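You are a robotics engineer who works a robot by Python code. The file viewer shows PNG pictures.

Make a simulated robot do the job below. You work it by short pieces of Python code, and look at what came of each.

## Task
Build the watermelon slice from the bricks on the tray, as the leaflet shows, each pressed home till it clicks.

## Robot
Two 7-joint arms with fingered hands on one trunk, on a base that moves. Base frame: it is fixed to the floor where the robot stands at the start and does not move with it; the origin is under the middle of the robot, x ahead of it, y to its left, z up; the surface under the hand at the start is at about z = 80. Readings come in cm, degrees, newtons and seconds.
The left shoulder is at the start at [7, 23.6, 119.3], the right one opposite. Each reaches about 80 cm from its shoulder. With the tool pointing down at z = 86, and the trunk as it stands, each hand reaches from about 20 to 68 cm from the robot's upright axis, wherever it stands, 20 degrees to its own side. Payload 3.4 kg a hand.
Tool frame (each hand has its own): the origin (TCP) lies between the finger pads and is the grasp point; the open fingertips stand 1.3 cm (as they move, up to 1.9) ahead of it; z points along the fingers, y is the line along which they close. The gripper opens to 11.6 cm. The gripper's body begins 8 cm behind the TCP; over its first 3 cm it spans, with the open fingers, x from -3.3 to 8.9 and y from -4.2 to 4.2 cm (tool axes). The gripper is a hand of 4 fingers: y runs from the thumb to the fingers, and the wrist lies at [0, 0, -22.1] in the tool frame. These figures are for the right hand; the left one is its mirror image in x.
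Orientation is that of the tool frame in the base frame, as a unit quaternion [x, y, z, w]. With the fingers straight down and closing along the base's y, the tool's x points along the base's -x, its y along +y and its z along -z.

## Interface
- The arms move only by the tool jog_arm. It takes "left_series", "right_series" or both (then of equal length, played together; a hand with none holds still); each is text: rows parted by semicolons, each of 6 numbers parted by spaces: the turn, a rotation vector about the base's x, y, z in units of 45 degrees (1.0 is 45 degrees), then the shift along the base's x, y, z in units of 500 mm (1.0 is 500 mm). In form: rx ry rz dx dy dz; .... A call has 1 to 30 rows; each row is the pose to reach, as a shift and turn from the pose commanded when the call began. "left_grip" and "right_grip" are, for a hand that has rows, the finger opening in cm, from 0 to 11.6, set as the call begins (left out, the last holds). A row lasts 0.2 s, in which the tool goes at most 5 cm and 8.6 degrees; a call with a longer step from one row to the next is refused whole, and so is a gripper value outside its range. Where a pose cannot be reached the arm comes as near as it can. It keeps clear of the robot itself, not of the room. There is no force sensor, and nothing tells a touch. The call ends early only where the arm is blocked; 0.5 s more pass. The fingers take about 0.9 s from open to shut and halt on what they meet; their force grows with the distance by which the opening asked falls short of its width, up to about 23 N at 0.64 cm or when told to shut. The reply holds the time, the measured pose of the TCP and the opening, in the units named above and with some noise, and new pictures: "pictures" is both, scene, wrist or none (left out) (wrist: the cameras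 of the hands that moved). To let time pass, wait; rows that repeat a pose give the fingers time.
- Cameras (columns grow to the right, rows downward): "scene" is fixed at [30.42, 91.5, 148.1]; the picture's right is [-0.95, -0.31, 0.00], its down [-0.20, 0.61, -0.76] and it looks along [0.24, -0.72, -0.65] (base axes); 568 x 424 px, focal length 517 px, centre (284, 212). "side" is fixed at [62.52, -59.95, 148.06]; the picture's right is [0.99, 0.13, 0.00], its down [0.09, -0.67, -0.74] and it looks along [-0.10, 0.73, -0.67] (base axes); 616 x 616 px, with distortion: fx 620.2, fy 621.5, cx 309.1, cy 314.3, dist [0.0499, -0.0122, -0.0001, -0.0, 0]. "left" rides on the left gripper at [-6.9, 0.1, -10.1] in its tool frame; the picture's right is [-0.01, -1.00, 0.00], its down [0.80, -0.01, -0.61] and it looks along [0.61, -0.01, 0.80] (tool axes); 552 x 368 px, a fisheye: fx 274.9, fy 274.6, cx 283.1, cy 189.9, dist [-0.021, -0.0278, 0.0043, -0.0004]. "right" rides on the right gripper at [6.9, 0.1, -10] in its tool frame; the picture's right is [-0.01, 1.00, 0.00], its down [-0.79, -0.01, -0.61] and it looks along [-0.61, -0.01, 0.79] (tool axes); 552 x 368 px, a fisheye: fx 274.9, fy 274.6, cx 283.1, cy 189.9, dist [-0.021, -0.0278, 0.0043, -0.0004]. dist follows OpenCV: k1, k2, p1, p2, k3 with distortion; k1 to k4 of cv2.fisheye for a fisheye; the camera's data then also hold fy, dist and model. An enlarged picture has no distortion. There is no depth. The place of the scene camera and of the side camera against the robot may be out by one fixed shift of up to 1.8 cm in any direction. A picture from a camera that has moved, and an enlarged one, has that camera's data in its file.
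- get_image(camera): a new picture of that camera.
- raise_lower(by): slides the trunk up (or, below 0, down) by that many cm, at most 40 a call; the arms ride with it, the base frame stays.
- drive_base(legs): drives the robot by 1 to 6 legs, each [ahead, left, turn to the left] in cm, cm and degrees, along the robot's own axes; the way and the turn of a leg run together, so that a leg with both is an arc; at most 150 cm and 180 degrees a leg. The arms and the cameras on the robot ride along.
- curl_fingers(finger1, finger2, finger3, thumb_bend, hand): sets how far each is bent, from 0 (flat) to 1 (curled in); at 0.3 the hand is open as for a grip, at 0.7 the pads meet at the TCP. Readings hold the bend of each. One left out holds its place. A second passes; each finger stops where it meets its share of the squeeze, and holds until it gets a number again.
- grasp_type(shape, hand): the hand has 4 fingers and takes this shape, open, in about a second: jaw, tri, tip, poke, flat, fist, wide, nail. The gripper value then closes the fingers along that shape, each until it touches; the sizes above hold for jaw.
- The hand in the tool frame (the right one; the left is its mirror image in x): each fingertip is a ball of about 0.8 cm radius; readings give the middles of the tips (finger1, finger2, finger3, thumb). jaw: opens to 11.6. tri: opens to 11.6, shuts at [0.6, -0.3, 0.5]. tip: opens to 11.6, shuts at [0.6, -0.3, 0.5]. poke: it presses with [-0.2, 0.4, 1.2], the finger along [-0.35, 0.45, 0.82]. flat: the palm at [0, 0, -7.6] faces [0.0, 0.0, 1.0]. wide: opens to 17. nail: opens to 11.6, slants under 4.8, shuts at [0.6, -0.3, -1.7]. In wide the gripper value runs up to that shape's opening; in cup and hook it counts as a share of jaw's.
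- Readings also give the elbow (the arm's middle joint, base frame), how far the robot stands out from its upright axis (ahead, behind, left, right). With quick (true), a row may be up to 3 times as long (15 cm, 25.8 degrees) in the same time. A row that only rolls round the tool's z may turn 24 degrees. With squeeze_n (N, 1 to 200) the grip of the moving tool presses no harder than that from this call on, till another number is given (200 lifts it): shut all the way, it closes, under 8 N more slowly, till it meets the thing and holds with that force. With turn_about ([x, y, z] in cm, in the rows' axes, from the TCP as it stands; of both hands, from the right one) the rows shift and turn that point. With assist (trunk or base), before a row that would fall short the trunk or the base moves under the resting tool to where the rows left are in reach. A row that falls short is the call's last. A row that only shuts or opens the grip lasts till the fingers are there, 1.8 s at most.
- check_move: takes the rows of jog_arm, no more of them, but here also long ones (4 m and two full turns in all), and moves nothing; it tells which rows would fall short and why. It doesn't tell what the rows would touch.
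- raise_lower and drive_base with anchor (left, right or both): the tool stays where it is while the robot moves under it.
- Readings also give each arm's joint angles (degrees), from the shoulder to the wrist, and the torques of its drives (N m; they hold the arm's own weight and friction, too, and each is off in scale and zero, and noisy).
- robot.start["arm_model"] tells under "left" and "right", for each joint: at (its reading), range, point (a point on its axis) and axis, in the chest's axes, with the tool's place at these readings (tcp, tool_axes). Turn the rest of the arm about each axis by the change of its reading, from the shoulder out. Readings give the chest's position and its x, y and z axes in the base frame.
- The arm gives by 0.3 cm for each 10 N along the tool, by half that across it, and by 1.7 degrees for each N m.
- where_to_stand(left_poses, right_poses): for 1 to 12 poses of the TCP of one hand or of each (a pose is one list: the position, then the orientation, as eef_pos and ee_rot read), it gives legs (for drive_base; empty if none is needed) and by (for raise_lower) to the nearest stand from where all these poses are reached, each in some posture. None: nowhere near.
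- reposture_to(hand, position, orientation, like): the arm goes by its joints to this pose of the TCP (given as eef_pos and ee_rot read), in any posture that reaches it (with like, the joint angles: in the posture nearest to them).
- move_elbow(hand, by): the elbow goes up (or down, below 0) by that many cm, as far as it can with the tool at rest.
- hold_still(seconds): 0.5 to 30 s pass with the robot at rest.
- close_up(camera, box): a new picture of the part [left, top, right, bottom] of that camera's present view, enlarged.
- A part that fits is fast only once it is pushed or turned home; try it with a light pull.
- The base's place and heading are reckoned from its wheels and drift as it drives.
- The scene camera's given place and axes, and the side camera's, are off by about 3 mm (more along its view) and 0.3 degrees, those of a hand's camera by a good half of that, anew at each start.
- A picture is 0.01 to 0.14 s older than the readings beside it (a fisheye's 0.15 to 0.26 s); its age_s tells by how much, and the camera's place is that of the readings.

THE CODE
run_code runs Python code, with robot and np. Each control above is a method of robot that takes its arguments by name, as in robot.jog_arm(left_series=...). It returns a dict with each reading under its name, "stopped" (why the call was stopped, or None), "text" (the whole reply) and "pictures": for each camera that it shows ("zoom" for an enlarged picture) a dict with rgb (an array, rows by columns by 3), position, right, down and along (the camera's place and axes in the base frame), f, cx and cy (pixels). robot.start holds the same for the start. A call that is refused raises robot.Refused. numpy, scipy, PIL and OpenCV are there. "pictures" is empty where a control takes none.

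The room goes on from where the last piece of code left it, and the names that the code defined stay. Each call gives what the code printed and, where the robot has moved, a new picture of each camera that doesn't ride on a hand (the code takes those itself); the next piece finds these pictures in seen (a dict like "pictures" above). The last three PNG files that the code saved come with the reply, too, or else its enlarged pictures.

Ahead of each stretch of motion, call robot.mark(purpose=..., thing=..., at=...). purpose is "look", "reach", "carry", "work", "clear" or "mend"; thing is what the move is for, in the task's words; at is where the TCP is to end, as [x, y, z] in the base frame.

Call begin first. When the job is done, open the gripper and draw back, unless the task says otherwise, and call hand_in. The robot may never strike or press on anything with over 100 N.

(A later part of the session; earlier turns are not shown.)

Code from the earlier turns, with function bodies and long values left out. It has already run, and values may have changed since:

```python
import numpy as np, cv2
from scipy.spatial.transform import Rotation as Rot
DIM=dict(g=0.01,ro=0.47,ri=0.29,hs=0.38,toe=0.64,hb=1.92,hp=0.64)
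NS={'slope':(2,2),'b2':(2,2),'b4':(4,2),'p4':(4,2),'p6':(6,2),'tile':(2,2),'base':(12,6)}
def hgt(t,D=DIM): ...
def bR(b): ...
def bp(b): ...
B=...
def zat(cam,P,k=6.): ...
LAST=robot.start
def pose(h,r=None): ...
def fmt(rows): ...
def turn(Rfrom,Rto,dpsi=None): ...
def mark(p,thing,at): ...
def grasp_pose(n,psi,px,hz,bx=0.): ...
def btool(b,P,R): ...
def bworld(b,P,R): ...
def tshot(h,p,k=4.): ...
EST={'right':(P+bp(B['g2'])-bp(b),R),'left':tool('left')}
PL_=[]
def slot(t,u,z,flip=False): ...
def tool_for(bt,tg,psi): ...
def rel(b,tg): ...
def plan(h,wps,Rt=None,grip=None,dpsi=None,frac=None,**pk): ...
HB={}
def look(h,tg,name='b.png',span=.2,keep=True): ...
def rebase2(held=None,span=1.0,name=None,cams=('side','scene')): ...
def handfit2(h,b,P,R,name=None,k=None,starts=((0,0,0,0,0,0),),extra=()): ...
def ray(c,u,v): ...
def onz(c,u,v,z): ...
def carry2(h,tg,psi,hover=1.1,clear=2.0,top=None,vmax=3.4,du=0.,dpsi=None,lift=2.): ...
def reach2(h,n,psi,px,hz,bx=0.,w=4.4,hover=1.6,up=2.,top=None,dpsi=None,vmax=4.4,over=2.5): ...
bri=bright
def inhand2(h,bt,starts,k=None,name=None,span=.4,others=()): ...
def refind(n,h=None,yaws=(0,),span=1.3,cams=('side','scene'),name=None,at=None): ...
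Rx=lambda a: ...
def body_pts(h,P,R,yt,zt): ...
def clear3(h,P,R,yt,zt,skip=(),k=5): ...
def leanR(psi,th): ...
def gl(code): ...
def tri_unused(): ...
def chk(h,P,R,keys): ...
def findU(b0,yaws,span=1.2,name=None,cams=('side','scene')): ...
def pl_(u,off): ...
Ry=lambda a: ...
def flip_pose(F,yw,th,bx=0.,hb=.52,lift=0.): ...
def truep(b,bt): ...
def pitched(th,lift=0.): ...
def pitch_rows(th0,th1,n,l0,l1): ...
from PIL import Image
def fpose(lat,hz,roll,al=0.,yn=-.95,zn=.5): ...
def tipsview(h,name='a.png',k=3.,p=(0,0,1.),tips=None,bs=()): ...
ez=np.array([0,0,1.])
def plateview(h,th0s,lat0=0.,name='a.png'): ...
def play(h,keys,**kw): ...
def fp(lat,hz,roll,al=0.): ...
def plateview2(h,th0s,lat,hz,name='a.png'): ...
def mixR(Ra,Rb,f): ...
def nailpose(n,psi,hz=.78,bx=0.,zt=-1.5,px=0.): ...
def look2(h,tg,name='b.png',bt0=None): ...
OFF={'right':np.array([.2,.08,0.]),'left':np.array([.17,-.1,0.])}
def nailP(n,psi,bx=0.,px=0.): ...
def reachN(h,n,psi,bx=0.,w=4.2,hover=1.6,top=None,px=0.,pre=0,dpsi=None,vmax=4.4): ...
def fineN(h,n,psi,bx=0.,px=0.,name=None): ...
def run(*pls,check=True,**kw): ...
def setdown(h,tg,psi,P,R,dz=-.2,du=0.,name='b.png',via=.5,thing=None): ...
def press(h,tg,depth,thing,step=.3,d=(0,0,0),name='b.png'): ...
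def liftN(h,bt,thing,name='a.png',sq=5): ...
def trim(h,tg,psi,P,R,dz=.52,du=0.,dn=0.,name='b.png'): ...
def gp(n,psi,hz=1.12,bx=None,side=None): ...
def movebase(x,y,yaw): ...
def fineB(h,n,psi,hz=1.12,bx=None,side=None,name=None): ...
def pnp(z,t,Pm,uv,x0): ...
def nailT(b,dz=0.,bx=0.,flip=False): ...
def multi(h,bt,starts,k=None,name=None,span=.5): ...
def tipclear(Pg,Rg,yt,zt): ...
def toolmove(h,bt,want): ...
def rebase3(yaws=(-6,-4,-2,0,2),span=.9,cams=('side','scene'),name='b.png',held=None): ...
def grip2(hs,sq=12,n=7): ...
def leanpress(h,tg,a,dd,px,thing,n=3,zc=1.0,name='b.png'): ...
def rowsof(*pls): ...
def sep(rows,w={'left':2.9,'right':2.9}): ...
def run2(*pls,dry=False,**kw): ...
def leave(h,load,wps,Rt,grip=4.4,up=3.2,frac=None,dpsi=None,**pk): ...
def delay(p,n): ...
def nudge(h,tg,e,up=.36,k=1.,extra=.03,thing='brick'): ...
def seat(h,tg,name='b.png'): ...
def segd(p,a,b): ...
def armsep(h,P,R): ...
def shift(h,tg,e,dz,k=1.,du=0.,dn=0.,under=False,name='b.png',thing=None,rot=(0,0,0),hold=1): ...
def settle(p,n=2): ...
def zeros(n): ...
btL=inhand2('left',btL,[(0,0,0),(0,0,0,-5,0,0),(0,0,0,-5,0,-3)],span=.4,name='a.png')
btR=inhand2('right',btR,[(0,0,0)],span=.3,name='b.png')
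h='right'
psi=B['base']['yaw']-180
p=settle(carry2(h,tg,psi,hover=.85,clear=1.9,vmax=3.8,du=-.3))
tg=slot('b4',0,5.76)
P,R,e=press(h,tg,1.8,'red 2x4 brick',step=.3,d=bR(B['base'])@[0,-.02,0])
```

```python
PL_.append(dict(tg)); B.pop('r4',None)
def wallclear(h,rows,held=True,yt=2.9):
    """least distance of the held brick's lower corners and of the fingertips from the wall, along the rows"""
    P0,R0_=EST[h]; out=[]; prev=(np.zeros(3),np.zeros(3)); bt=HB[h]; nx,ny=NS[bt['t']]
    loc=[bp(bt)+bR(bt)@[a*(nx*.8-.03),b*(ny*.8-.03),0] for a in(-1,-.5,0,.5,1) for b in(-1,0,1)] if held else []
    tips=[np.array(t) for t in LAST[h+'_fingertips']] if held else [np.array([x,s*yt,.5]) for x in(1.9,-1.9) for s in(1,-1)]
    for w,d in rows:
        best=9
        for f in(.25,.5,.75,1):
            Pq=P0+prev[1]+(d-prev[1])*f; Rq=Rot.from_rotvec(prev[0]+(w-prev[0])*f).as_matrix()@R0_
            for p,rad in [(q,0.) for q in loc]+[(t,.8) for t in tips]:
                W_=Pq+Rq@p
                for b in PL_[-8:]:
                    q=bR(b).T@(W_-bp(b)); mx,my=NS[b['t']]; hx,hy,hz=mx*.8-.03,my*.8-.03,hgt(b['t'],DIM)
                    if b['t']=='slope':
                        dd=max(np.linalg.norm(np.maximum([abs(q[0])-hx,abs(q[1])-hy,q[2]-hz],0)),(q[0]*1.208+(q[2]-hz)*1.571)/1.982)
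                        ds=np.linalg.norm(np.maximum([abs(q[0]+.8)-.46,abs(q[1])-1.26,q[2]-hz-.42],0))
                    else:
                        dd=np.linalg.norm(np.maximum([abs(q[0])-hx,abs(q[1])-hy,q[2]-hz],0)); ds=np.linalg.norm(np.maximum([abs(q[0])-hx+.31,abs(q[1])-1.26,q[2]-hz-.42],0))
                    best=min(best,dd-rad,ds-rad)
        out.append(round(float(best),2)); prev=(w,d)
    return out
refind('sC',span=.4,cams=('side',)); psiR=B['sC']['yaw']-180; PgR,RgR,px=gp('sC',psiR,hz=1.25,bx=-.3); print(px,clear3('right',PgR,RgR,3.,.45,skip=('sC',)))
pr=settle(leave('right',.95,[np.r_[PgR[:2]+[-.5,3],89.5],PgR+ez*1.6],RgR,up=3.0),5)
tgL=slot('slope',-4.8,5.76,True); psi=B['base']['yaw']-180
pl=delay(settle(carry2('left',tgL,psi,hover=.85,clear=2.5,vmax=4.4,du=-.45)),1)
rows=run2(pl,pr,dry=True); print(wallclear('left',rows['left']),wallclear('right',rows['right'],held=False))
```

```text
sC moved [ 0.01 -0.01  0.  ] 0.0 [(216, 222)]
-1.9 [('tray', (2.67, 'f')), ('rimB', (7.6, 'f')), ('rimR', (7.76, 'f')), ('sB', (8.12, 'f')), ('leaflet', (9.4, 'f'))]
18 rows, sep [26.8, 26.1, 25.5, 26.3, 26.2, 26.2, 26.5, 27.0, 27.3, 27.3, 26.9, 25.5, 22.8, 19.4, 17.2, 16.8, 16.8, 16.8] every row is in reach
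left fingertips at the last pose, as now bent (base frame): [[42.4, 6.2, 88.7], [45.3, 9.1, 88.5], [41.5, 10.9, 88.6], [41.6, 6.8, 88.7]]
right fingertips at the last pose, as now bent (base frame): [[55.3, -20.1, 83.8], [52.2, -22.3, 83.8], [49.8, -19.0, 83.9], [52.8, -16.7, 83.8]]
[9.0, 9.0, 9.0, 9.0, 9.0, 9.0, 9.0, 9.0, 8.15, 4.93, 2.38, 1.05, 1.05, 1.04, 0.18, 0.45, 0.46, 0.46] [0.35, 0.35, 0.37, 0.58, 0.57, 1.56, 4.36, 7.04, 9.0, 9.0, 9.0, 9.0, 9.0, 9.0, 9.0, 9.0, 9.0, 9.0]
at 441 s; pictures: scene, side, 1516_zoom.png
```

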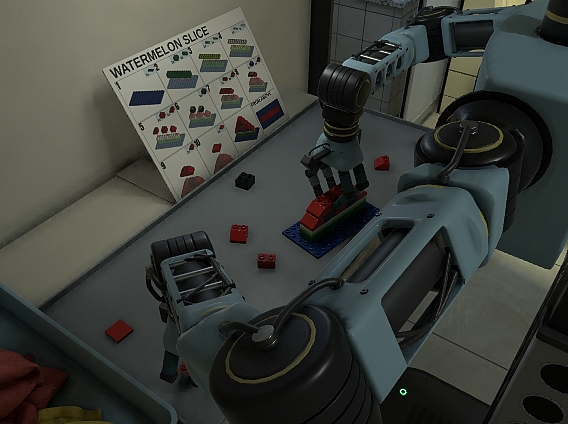

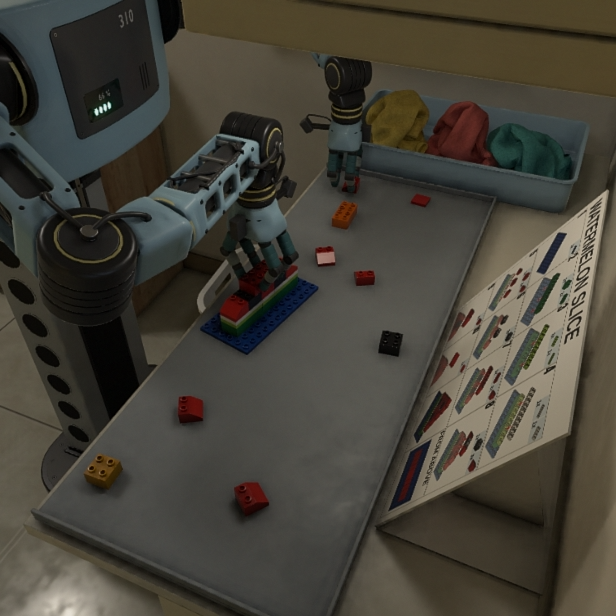

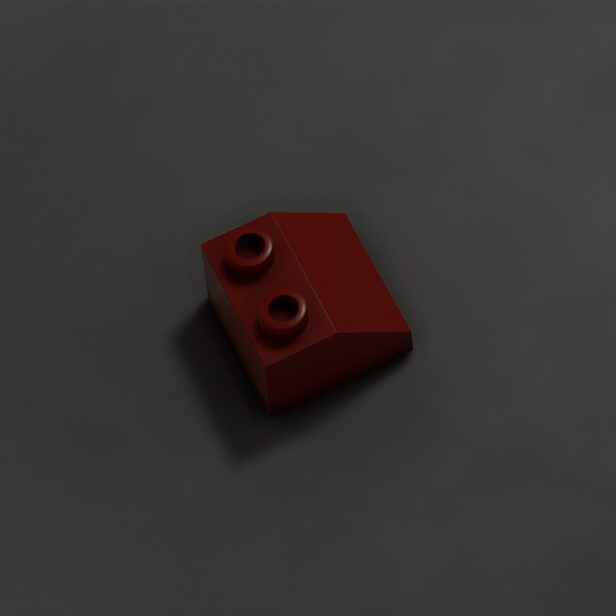

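```python
def carry3(h,tg,psi,hover=.85,clear=2.4,vmax=4.4,du=0.,away=0.,dpsi=None,lift=2.,top=None):
    P,R=EST[h]; Pt,Rt=tool_for(HB[h],tg,psi); ux=bR(B['base'])[:,0]; zt=max(P[2]+lift,Pt[2]+hover+clear,top or 0)
    a=P.copy(); a[2]=zt; b=Pt+ux*(du+away); b[2]=zt
    return settle(plan(h,[a,b,Pt+ux*du+[0,0,hover]],Rt,frac=[0.05,1,1],vmax=vmax,dpsi=dpsi,rnd=2.))
pl=delay(carry3('left',tgL,psi,du=-.35,away=-1.4),1); rows=rowsof(pl,pr); wc=wallclear('left',rows['left']); print(wc)
assert min(wc)>.33
mark('carry','red slope',pl['end'][0]); run2(pl,pr); h='left'; print(LAST['left_fingertips'])
rebase2(span=.4,held=bworld(HB[h],*EST[h]),cams=('side','scene'),name='a.png'); tg=slot('slope',-4.8,5.76,True)
P,R,e=look(h,tg); OFF[h]=pose(h)[0]-P
```

```text
[9.0, 9.0, 9.0, 9.0, 9.0, 9.0, 9.0, 9.0, 7.41, 4.23, 2.12, 0.95, 0.95, 0.94, 0.67, 0.41, 0.41, 0.41]
left 18 rows t=446.0 sep 16.7 read-est [ 0.09  0.01 -0.27] [ 0.24  0.25 -0.27] w 0.92
right 18 rows t=446.0 sep 16.7 read-est [ 0.51 -0.02 -0.19] [0.07 0.14 0.06] w 4.46
[[-1.95, 0.62, 0.26], [1.93, 1.93, 0.41], [1.99, -2.27, 0.37], [-1.82, -0.38, 0.33]]
 plate moved [0.047 0.019 0.   ] 0.08 [(392, 411), (1045, 1145)]
 held [ 1.463 -0.19   1.675] [-0.29  0.35  1.86] [(104, 109)]
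 seen-est [-0.048  0.002 -0.163] [-0.05  0.14 -0.19] (1165, 1197, 0.35)
 off slot [-0.368  0.028  0.681] [0.1  0.   0.11]
at 448 s; pictures: scene, side, a.png, b.png
```

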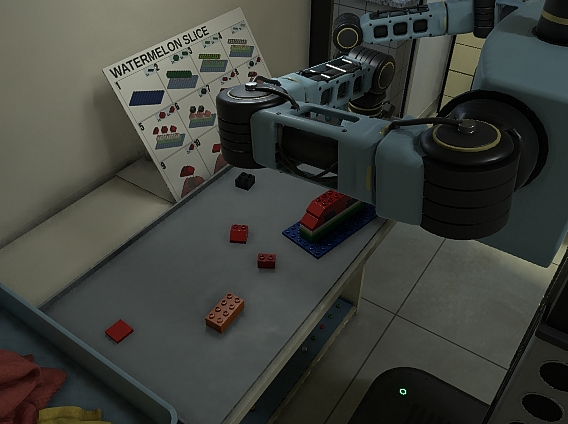

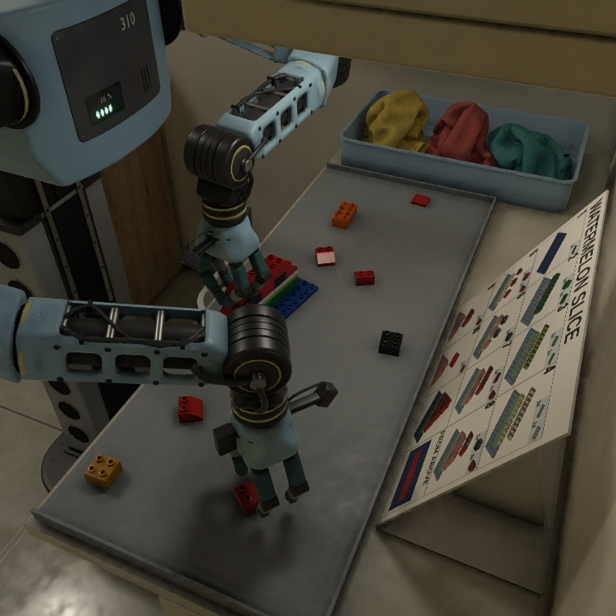

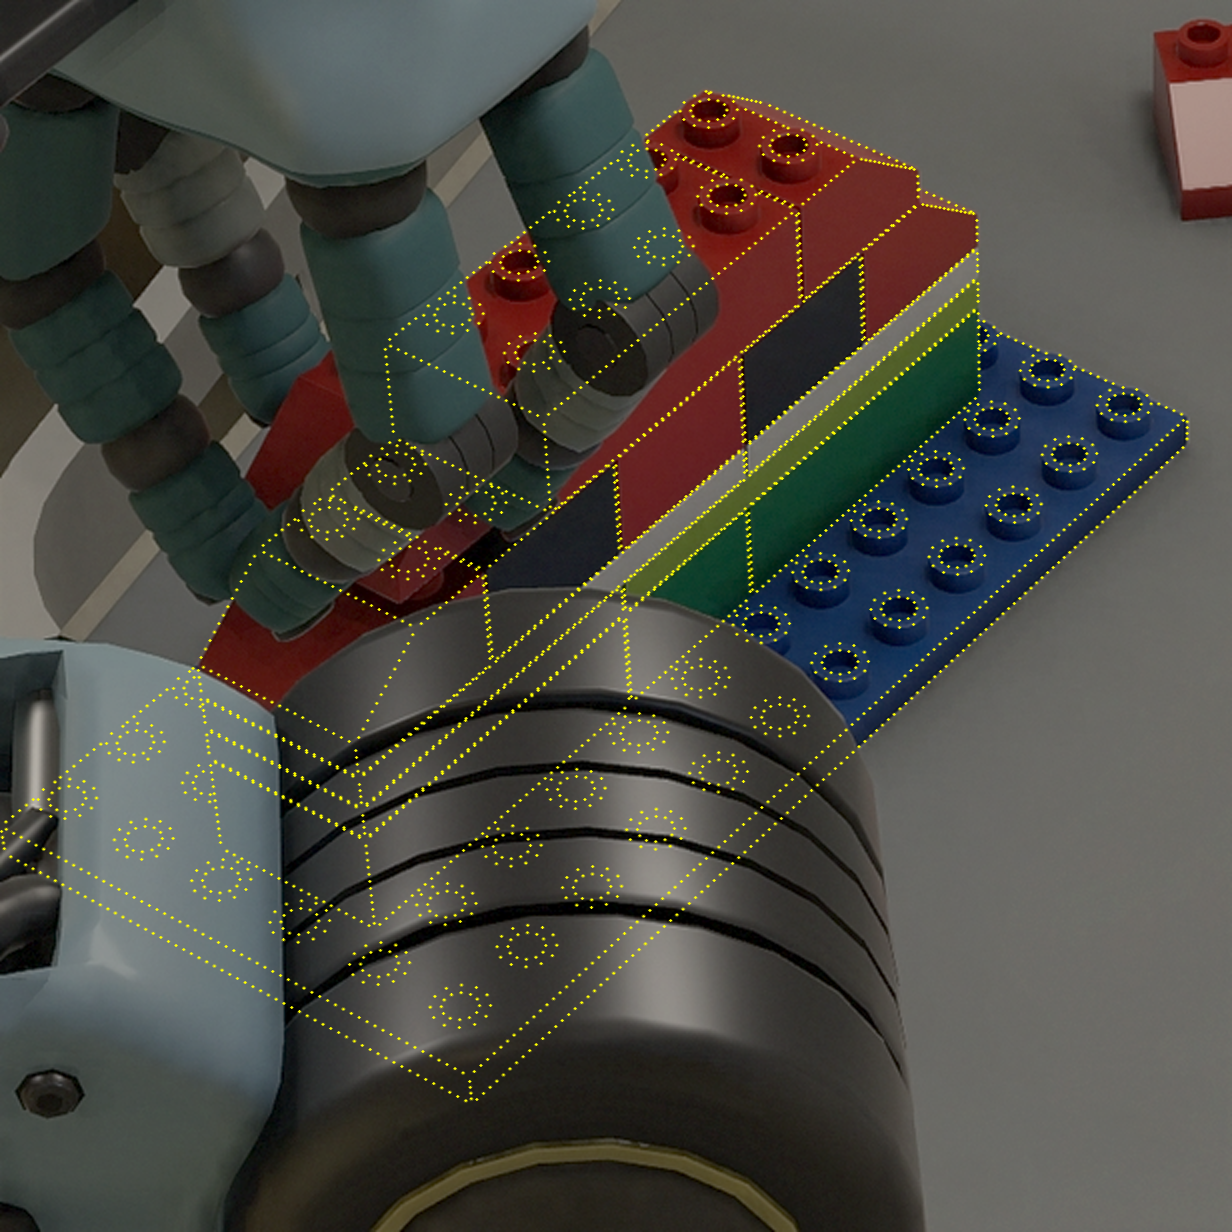

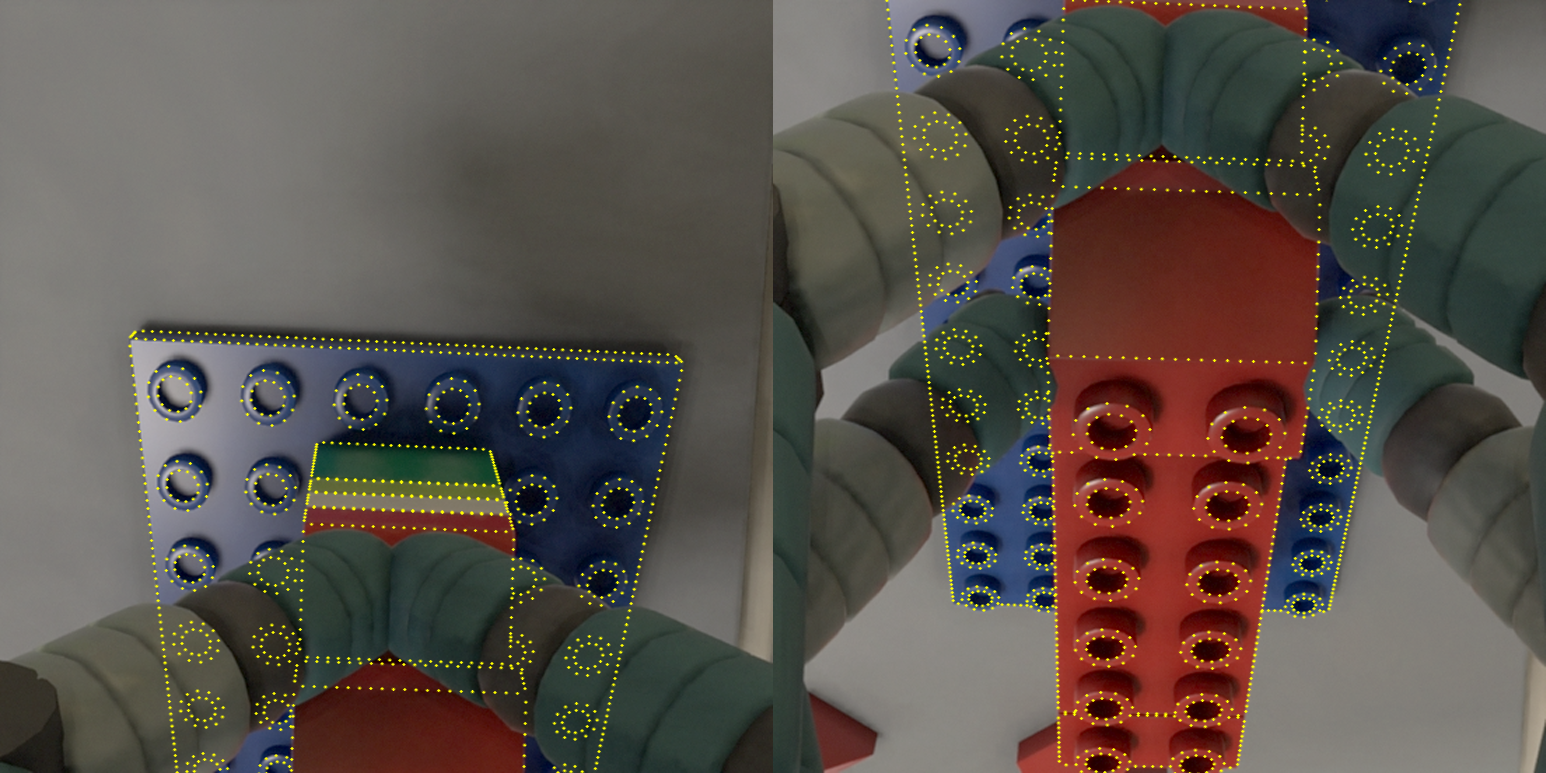

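```python
P,R,e=shift(h,tg,e,.56,du=-.03)
```

```text
held [ 1.46  -0.184  1.675] [-0.43  0.34  1.85] [(105, 109)]
 seen-est [-0.043  0.035 -0.137] [-0.07  0.13 -0.18] (1229, 1252, 0.37)
 off slot [-0.002  0.005  0.587] [-0.05  0.03  0.13]
at 451 s; pictures: scene, side, b.png
```

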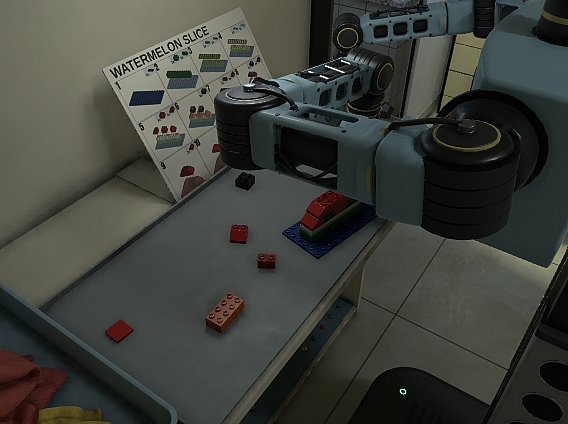

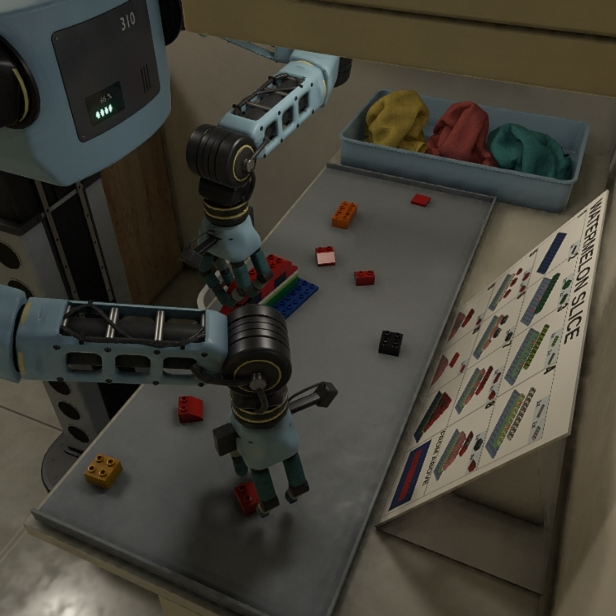

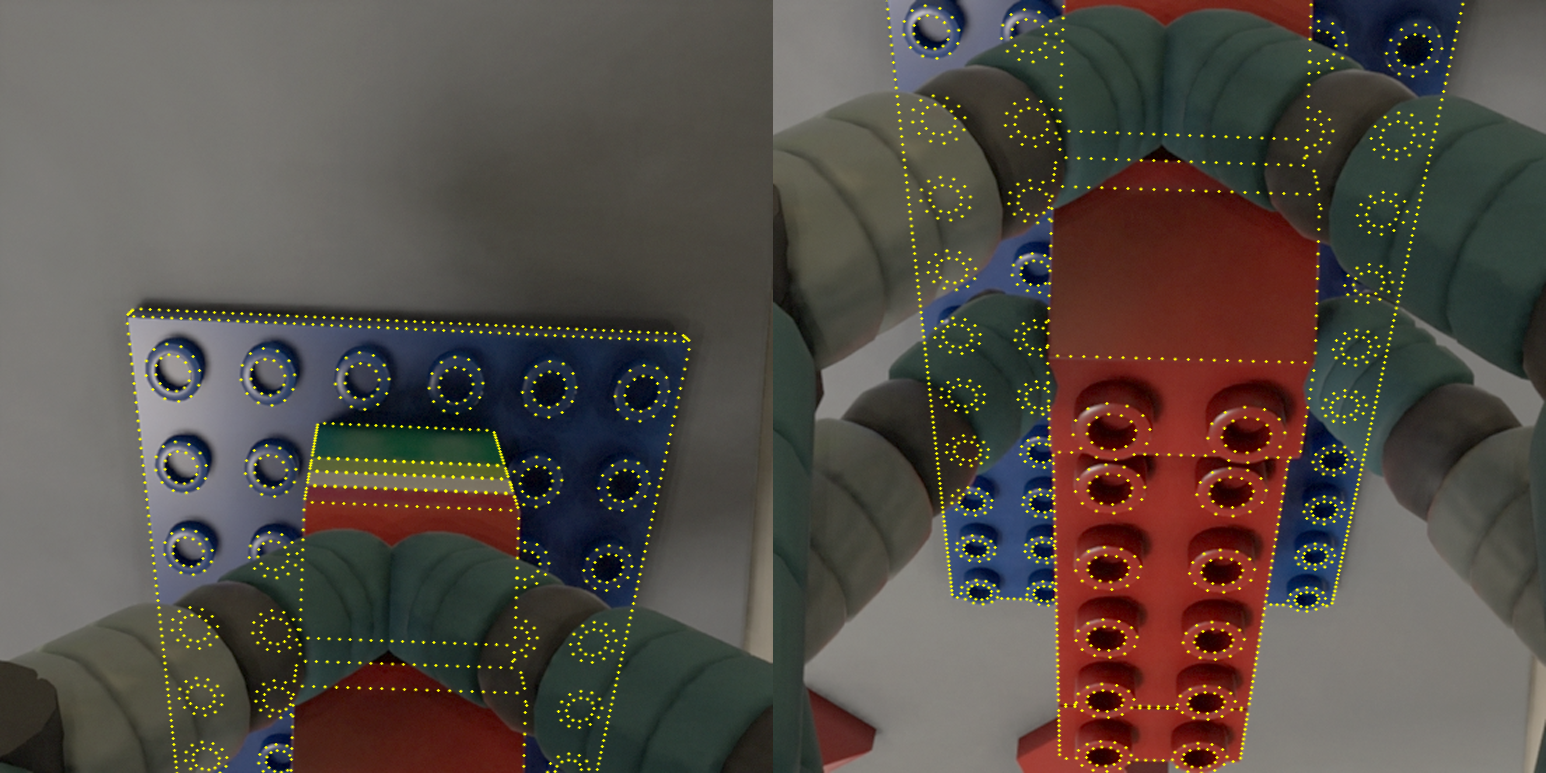

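```python
def duo(h,keys,o,okeys,**kw):
    n=max(len(keys),len(okeys)); keys=keys+keys[-1:]*(n-len(keys)); okeys=okeys+okeys[-1:]*(n-len(okeys)); P,R=EST[o]
    kw[o+'_series']=fmt([(np.radians(turn(R,Rk)),Pk-P) for Pk,Rk in okeys]); r=play(h,keys,**kw); EST[o]=okeys[-1]; return r
def downkeys(o,Pg,Rg):
    P,R=EST[o]; return [(P+(Pg-P)*[a,a,b],Rg) for a,b in((.7,.25),(1,.65),(1,.92),(1,1),(1,1))]
PgR,RgR=fineB('right','sC',psiR,hz=1.25,bx=-.25)
Pc,Rc=EST[h]; d=bR(B['base'])@[-.025,0,0]; mark('carry','red slope',Pc-ez*.45)
duo(h,[(Pc+d-ez*z_,Rc) for z_ in(.15,.32,.45)],'right',downkeys('right',PgR,RgR))
P,R,e=look2(h,tg)
wantR=dict(t='slope',x=-1.65,y=0.,z=1.75,R=np.diag([1.,-1,-1]),yaw=0.); btR=inhand2('right',wantR,[(0,0,0)],span=.3,name='a.png')
```

```text
held [-1.825 -0.167  3.041] [-0.44 -0.01 -0.13] [(170, 175)]
 true-est [ 0.3  -0.02 -0.31] [ 0.37  0.25 -0.13] read [ 0.5  -0.01 -0.2 ]
 seen-est [0.095 0.088 0.004] [ 0.03  0.1  -0.24] (1197, 1217, 0.35)
 off slot [-0.026 -0.007  0.346] [ 0.26  0.34 -0.08] [(109, 115)] load 0.01 read-seen [ 0.09 -0.08 -0.02]
 held [-1.603  0.071  2.002] [-0.43 -0.09 -0.1 ] [(165, 172)]
  tips on brick [[3.46, -2.92, 1.5], [-0.26, -2.88, 1.46], [-0.23, 3.01, 1.55], [3.52, 3.02, 1.62]]
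at 458 s; pictures: scene, side, b.png, a.png
```

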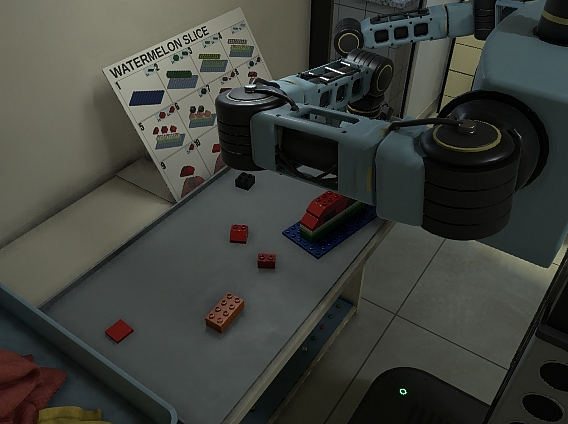

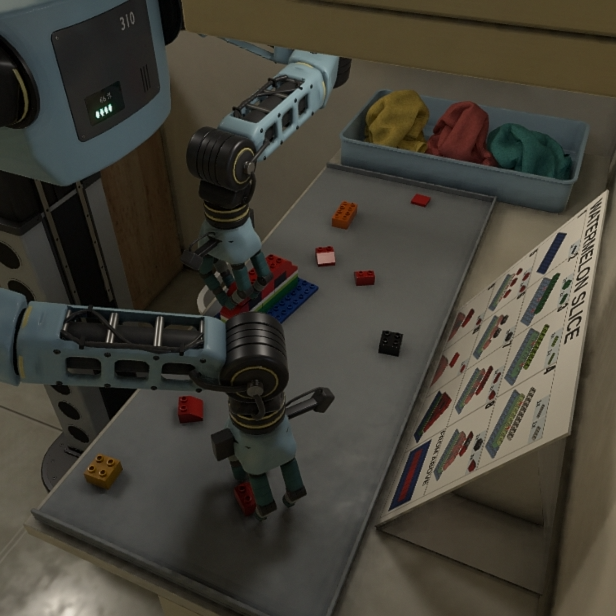

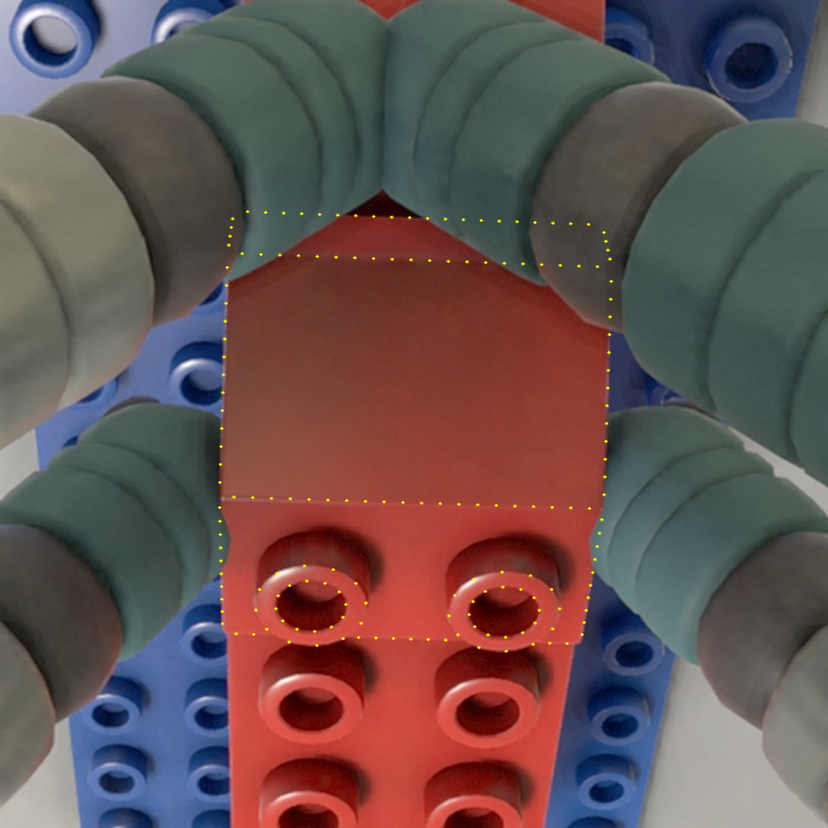

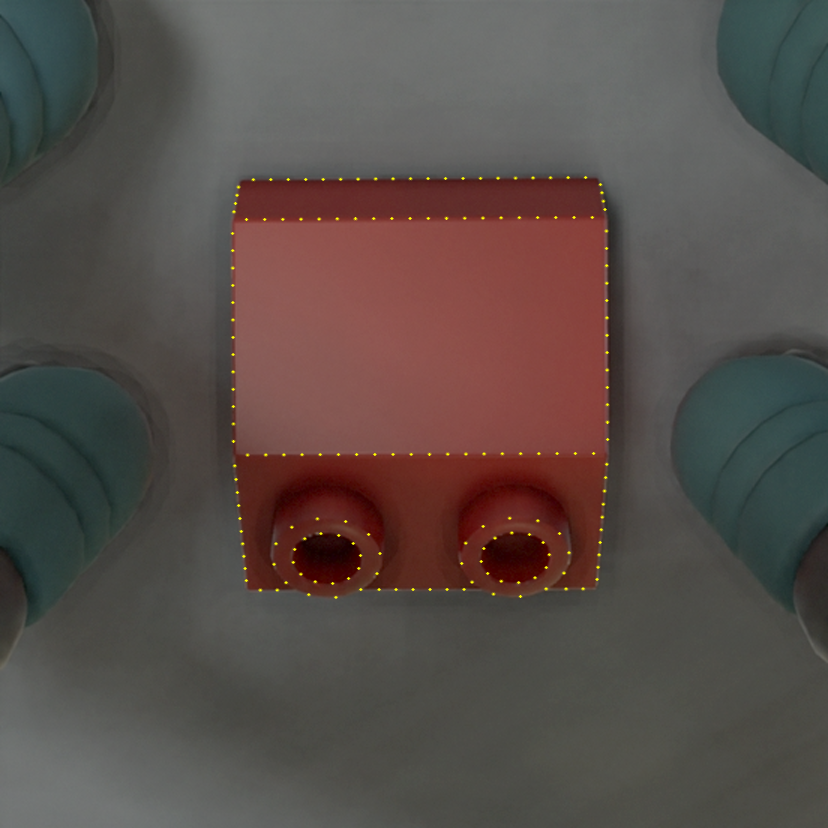

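```python
def leankeys(h,a,dd,px,n=4,zc=1.):
    Pc,Rc=EST[h]; c=Pc+Rc@[px,0,zc]; keys=[]; Rb=bR(B['base'])
    for k in range(1,n+1):
        Q=Rot.from_rotvec(np.radians(a*k/n)*Rb[:,1]).as_matrix(); keys.append((c+Q@(Pc-c)-ez*dd*k/n,Q@Rc))
    return keys
keys=leankeys(h,-4.,1.05,1.9); mark('work','press the red slope home',keys[-1][0]); P_,R_=EST['right']
duo(h,keys,'right',[(P_-ez*.16,R_)]); print(LAST['left_fingertips'])
P,R,e=look2(h,tg); print(bp(btool(tg,P,R))); btR=inhand2('right',wantR,[(0,0,0)],span=.3)
```

```text
[[-1.95, 0.62, 0.26], [1.93, 1.93, 0.41], [1.88, -2.21, 0.44], [-1.82, -0.38, 0.33]]
 seen-est [0.017 0.081 0.03 ] [-0.11 -0.22 -0.26] (1192, 1219, 0.39)
 off slot [-0.033  0.003  0.07 ] [0.01 0.29 0.08] [(124, 133)] load 0.54 read-seen [ 0.17 -0.08 -0.05]
[ 1.42  -0.208  1.405]
 held [-1.603  0.089  1.854] [-0.36 -0.17 -0.05] [(169, 172)]
  tips on brick [[3.46, -2.89, 1.36], [-0.26, -2.86, 1.32], [-0.24, 3.03, 1.4], [3.51, 3.05, 1.47]]
at 462 s; pictures: scene, side, b.png
```

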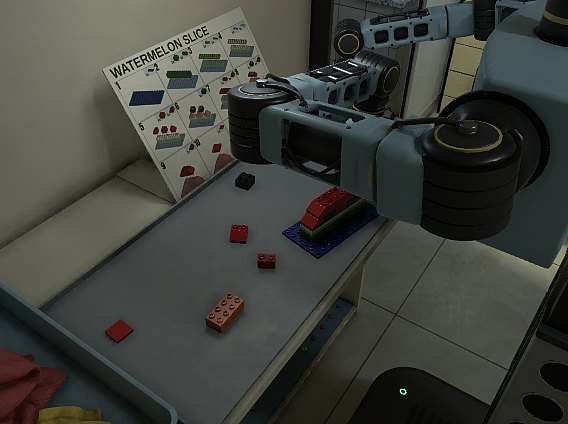

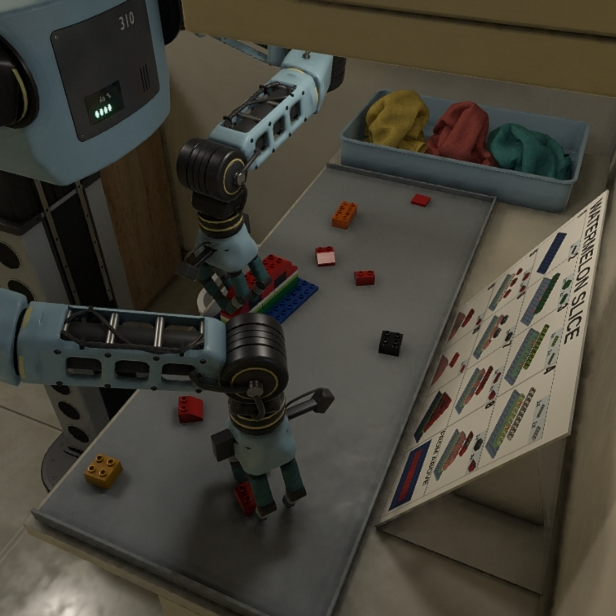

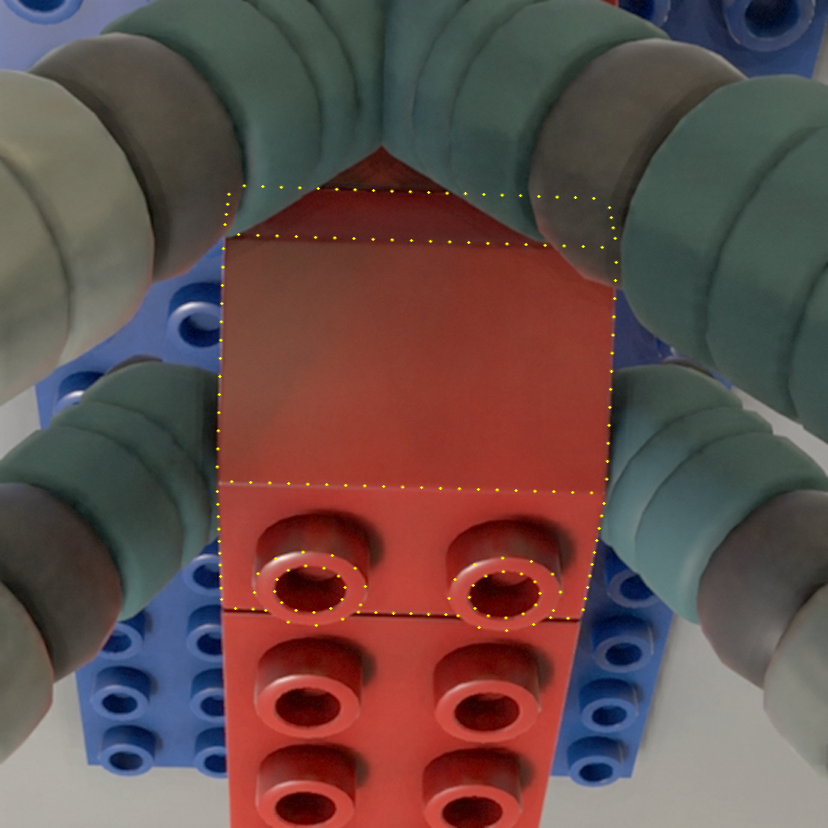

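```python
Pc,Rc=EST[h]; mark('clear','red slope',Pc+ez*3.5)
r=play(h,[(Pc+ez*d,Rc) for d in(.35,.75,1.7,2.9,3.5,3.5,3.5)],left_grip=4.4,right_series=zeros(7),right_grip=0); print(r['time_s'],r['right_fingertips'])
EST[h]=(pose(h)[0]-OFF[h],Rc); P,R=seat(h,tg); EST[h]=(P,Rc)
pt=R.T@(bp(tg)+bR(tg)@[1.,0,.5]-P); z=tshot('left',pt,5.); Image.fromarray(np.array(bri(z,1.5,1000))).save('a.png')
```

```text
464.0 [[1.86, 0.59, 0.37], [-1.97, 2.12, 0.54], [-1.89, -2.33, 0.54], [1.87, -0.66, 0.38]]
 seen-est [0.11  0.164 0.028] [-0.17 -0.07 -0.26] (2031, 2324, 0.34)
 off slot [-0.007  0.003  0.047] [ 0.18 -0.09  0.09] [(165, 174)]
at 467 s; pictures: scene, side, b.png, a.png
```

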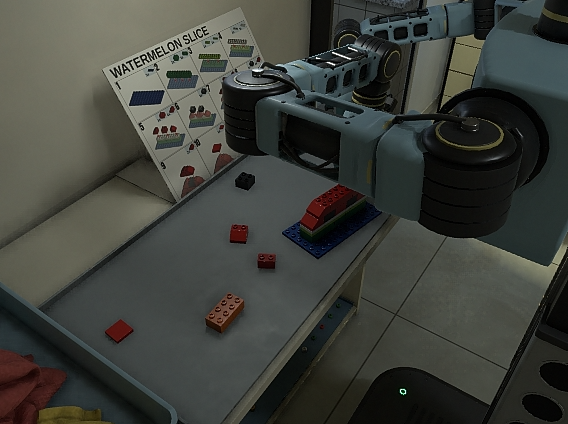

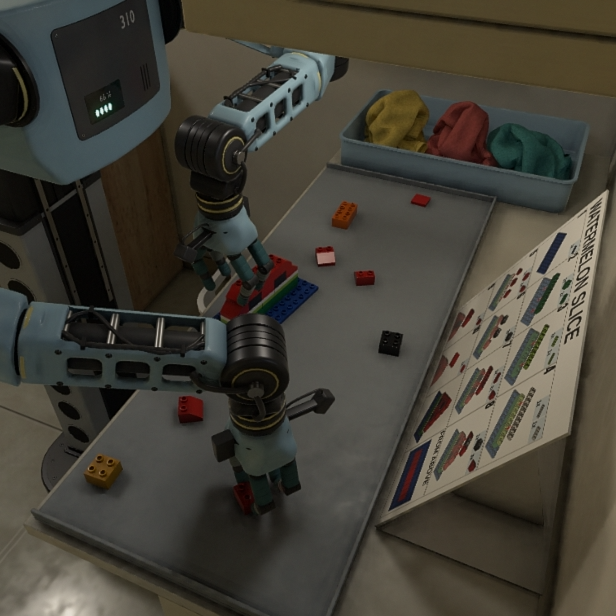

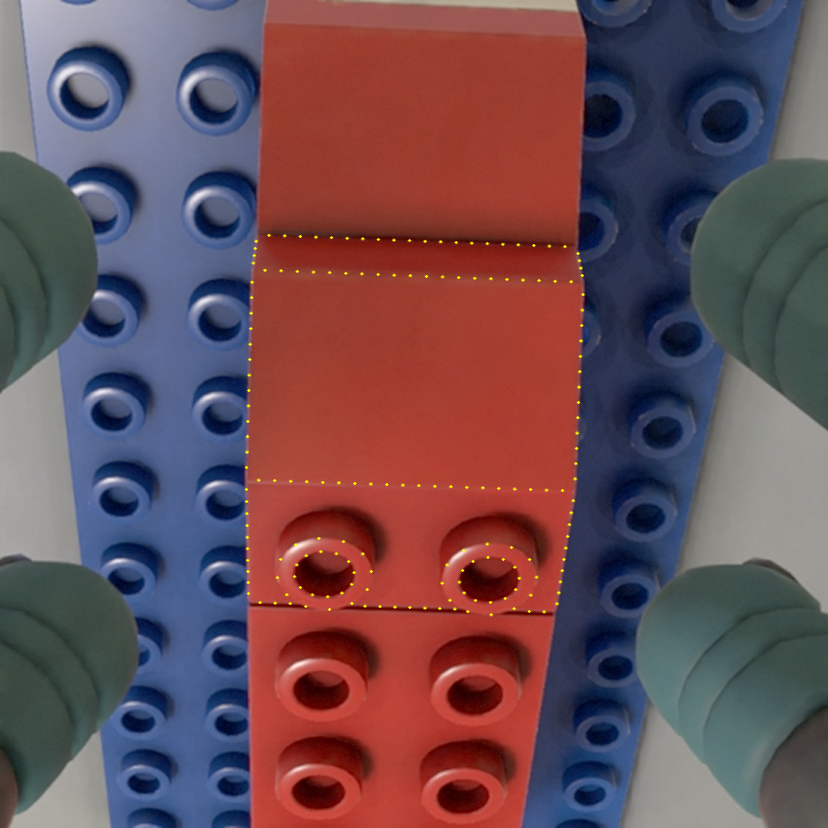

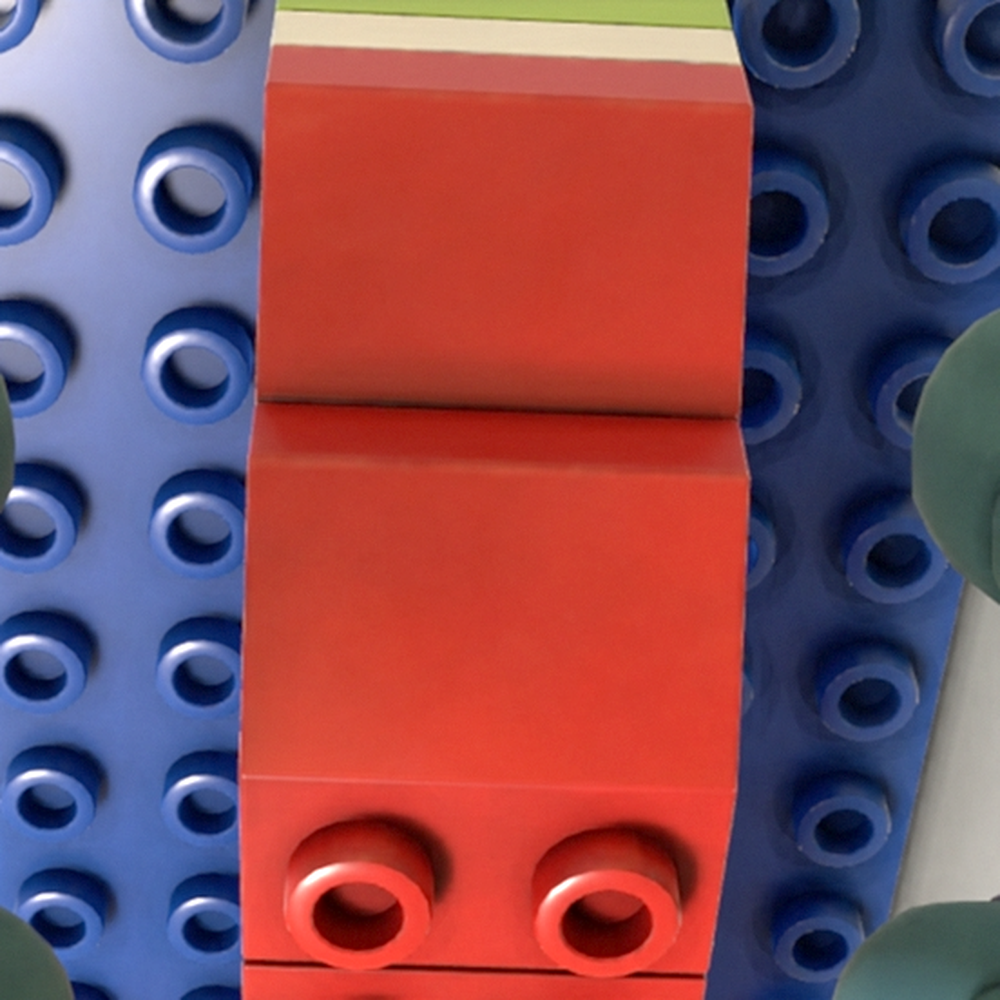

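```python
for b in (slot('b4',0,5.76),slot('slope',-6.4,3.84,True),tg):
    sv=list(PL_); PL_[:]=[o for o in sv if np.linalg.norm(bp(o)-bp(b))>.1]+([tg] if b is not tg else [])
    g=handfit2(h,b,P,R,starts=((0,0,0,0,0,0),)); PL_[:]=sv; print(b['t'],*rel(g,b),g['q'])
z1=zat('scene',bp(tg)+[0,0,1],6.); Image.fromarray(np.array(bri(z1,2.0,1100))).save('a.png')
z1=zat('side',bp(tg)+[0,0,1],6.); Image.fromarray(np.array(bri(z1,2.0,1100))).save('b.png')
```

```text
b4 [-0.047 -0.009  0.058] [ 0.01  0.34 -0.02] [(275, 298)]
slope [-0.052 -0.015  0.113] [-0.39  1.82 -0.38] [(74, 94)]
slope [-0.003  0.004  0.047] [ 0.22 -0.06  0.12] [(170, 174)]
at 470 s; pictures: a.png, b.png
```

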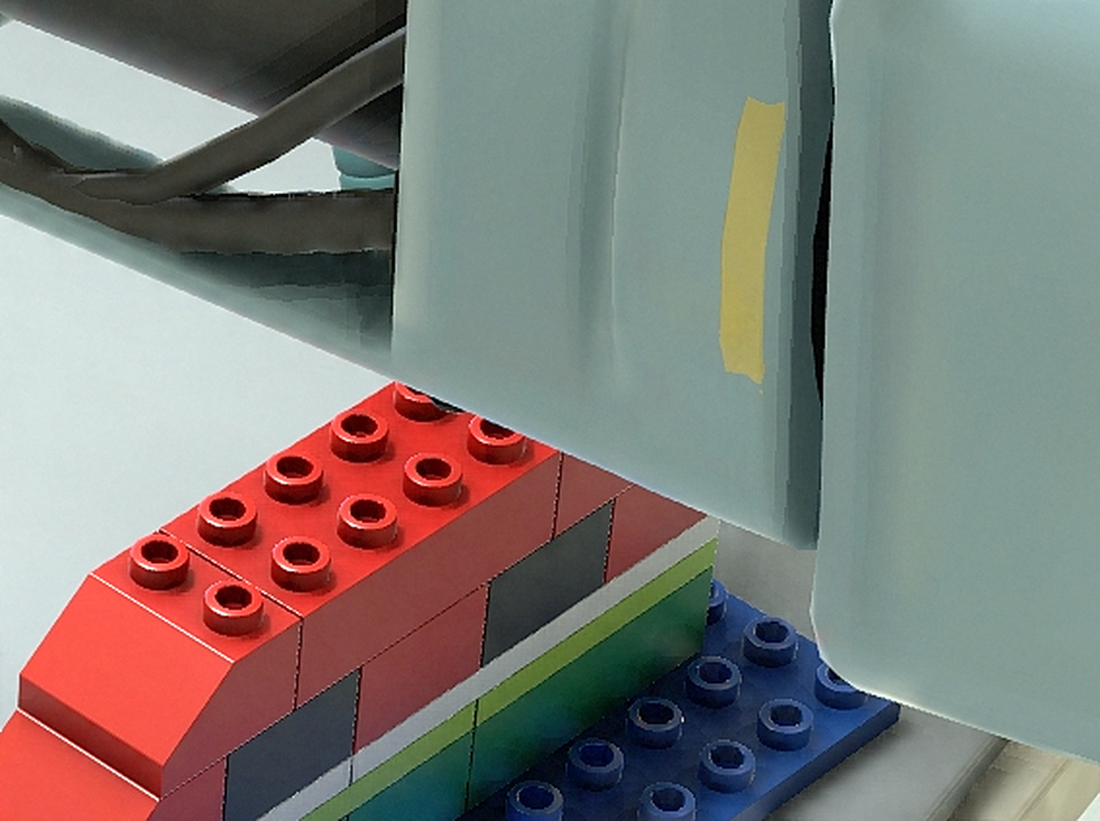

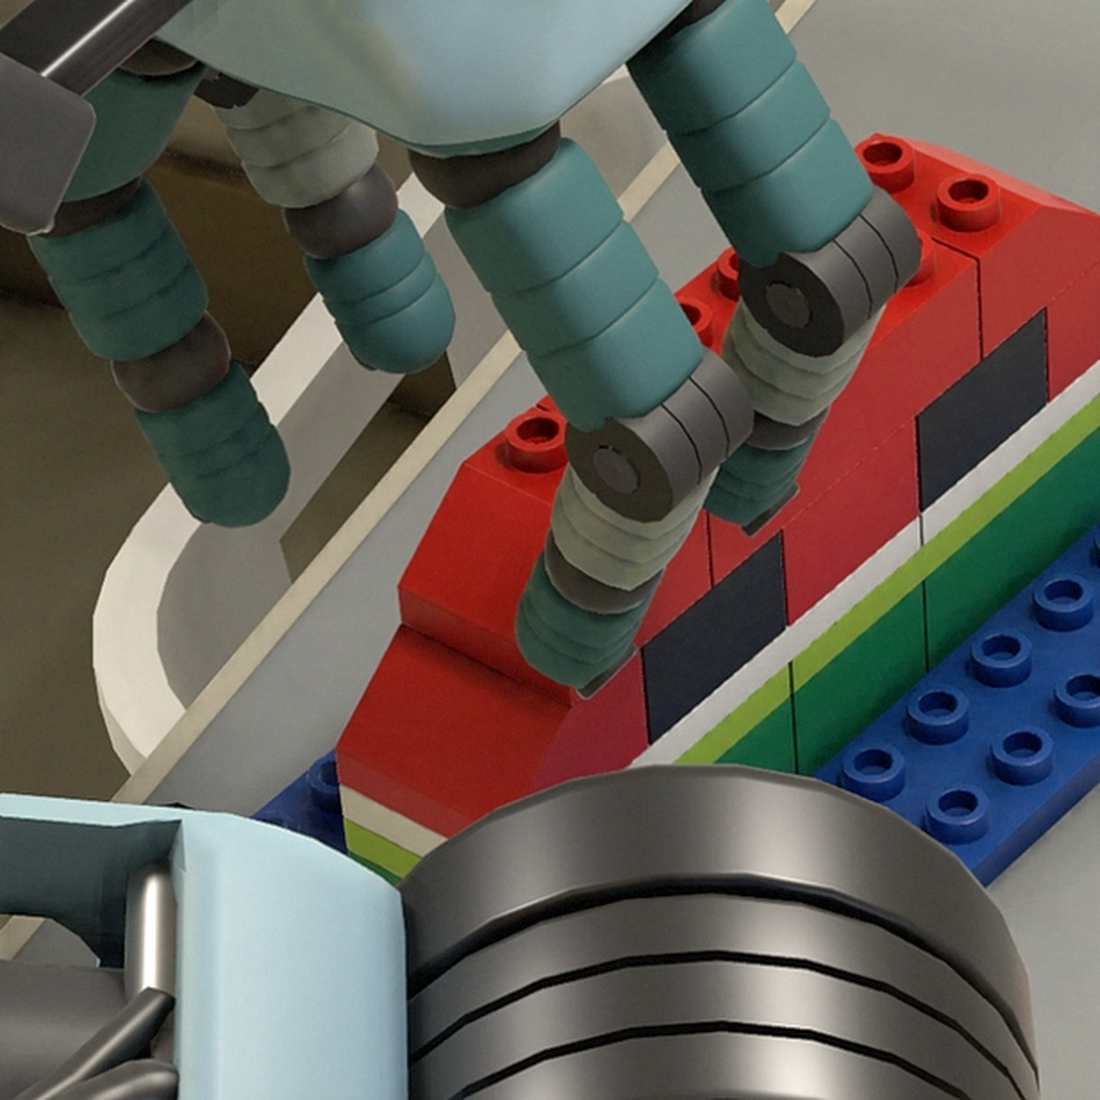

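```python
PL_.append(dict(tg)); B.pop('sH',None)
HB['right']=inhand2('right',btR,[(0,0,0)],span=.3); refind('k2',span=.4); rebase2(span=.3,cams=('scene',))
psiL=B['k2']['yaw']-90; PgL,RgL=grasp_pose('k2',psiL,1.9,1.35); print(clear3('left',PgL,RgL,3.,.45,skip=('k2',)))
pl=settle(plan('left',[EST['left'][0]+[2,0,.6],np.r_[PgL[:2]-[2,0],89.],PgL+ez*1.6],RgL,frac=[.1,1,1]),8)
tgR=slot('slope',3.2,7.68); psi=B['base']['yaw']-180
pr=delay(carry3('right',tgR,psi,clear=1.1),3)
rows=run2(pl,pr,dry=True); print(wallclear('left',rows['left'],held=False),wallclear('right',rows['right']))
```

```text
held [-1.635 -0.113  1.728] [-0.48  0.17  0.07] [(125, 138)]
  tips on brick [[3.5, -0.71, 1.34], [-0.33, -2.24, 1.17], [-0.25, 2.21, 1.21], [3.51, 0.54, 1.34]]
k2 moved [ 0.01 -0.    0.  ] -0.0 [(212, 243), (230, 239)]
 plate moved [-0.005 -0.011  0.   ] 0.09 [(1072, 1146)]
[('rimB', (1.89, 'f')), ('tray', (2.77, 'f')), ('leaflet', (2.78, 'f')), ('base', (11.43, 'f')), ('sF', (12.74, 'f'))]
18 rows, sep [16.7, 15.0, 13.7, 13.5, 11.2, 9.5, 6.2, 5.7, 6.1, 5.2, 5.8, 6.2, 7.2, 8.8, 10.5, 10.5, 10.5, 10.5] right hand would fall short: row 15, 16, 17, 18 (row 15: the arm would meet the other arm; short by 0.6 cm and 0.0 degrees; the last pose is in reach with the trunk moved by -30.0 cm; with assist the robot looks for a place from which the rows are in reach)
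left fingertips at the last pose, as now bent (base frame): [[69.3, 3.9, 84.0], [69.8, 7.7, 84.0], [63.9, 8.5, 83.9], [63.4, 4.8, 83.9]]
right
[0.82, 0.83, 0.99, 2.99, 5.6, 8.36, 9.0, 9.0, 9.0, 9.0, 9.0, 9.0, 9.0, 9.0, 9.0, 9.0, 9.0, 9.0] [9.0, 9.0, 9.0, 9.0, 9.0, 9.0, 9.0, 9.0, 9.0, 9.0, 6.26, 3.46, 2.08, 1.56, 1.14, 0.46, 0.46, 0.46]
at 474 s; pictures: scene, side, 1557_zoom.png, 1558_zoom.png, 1559_zoom.png
```

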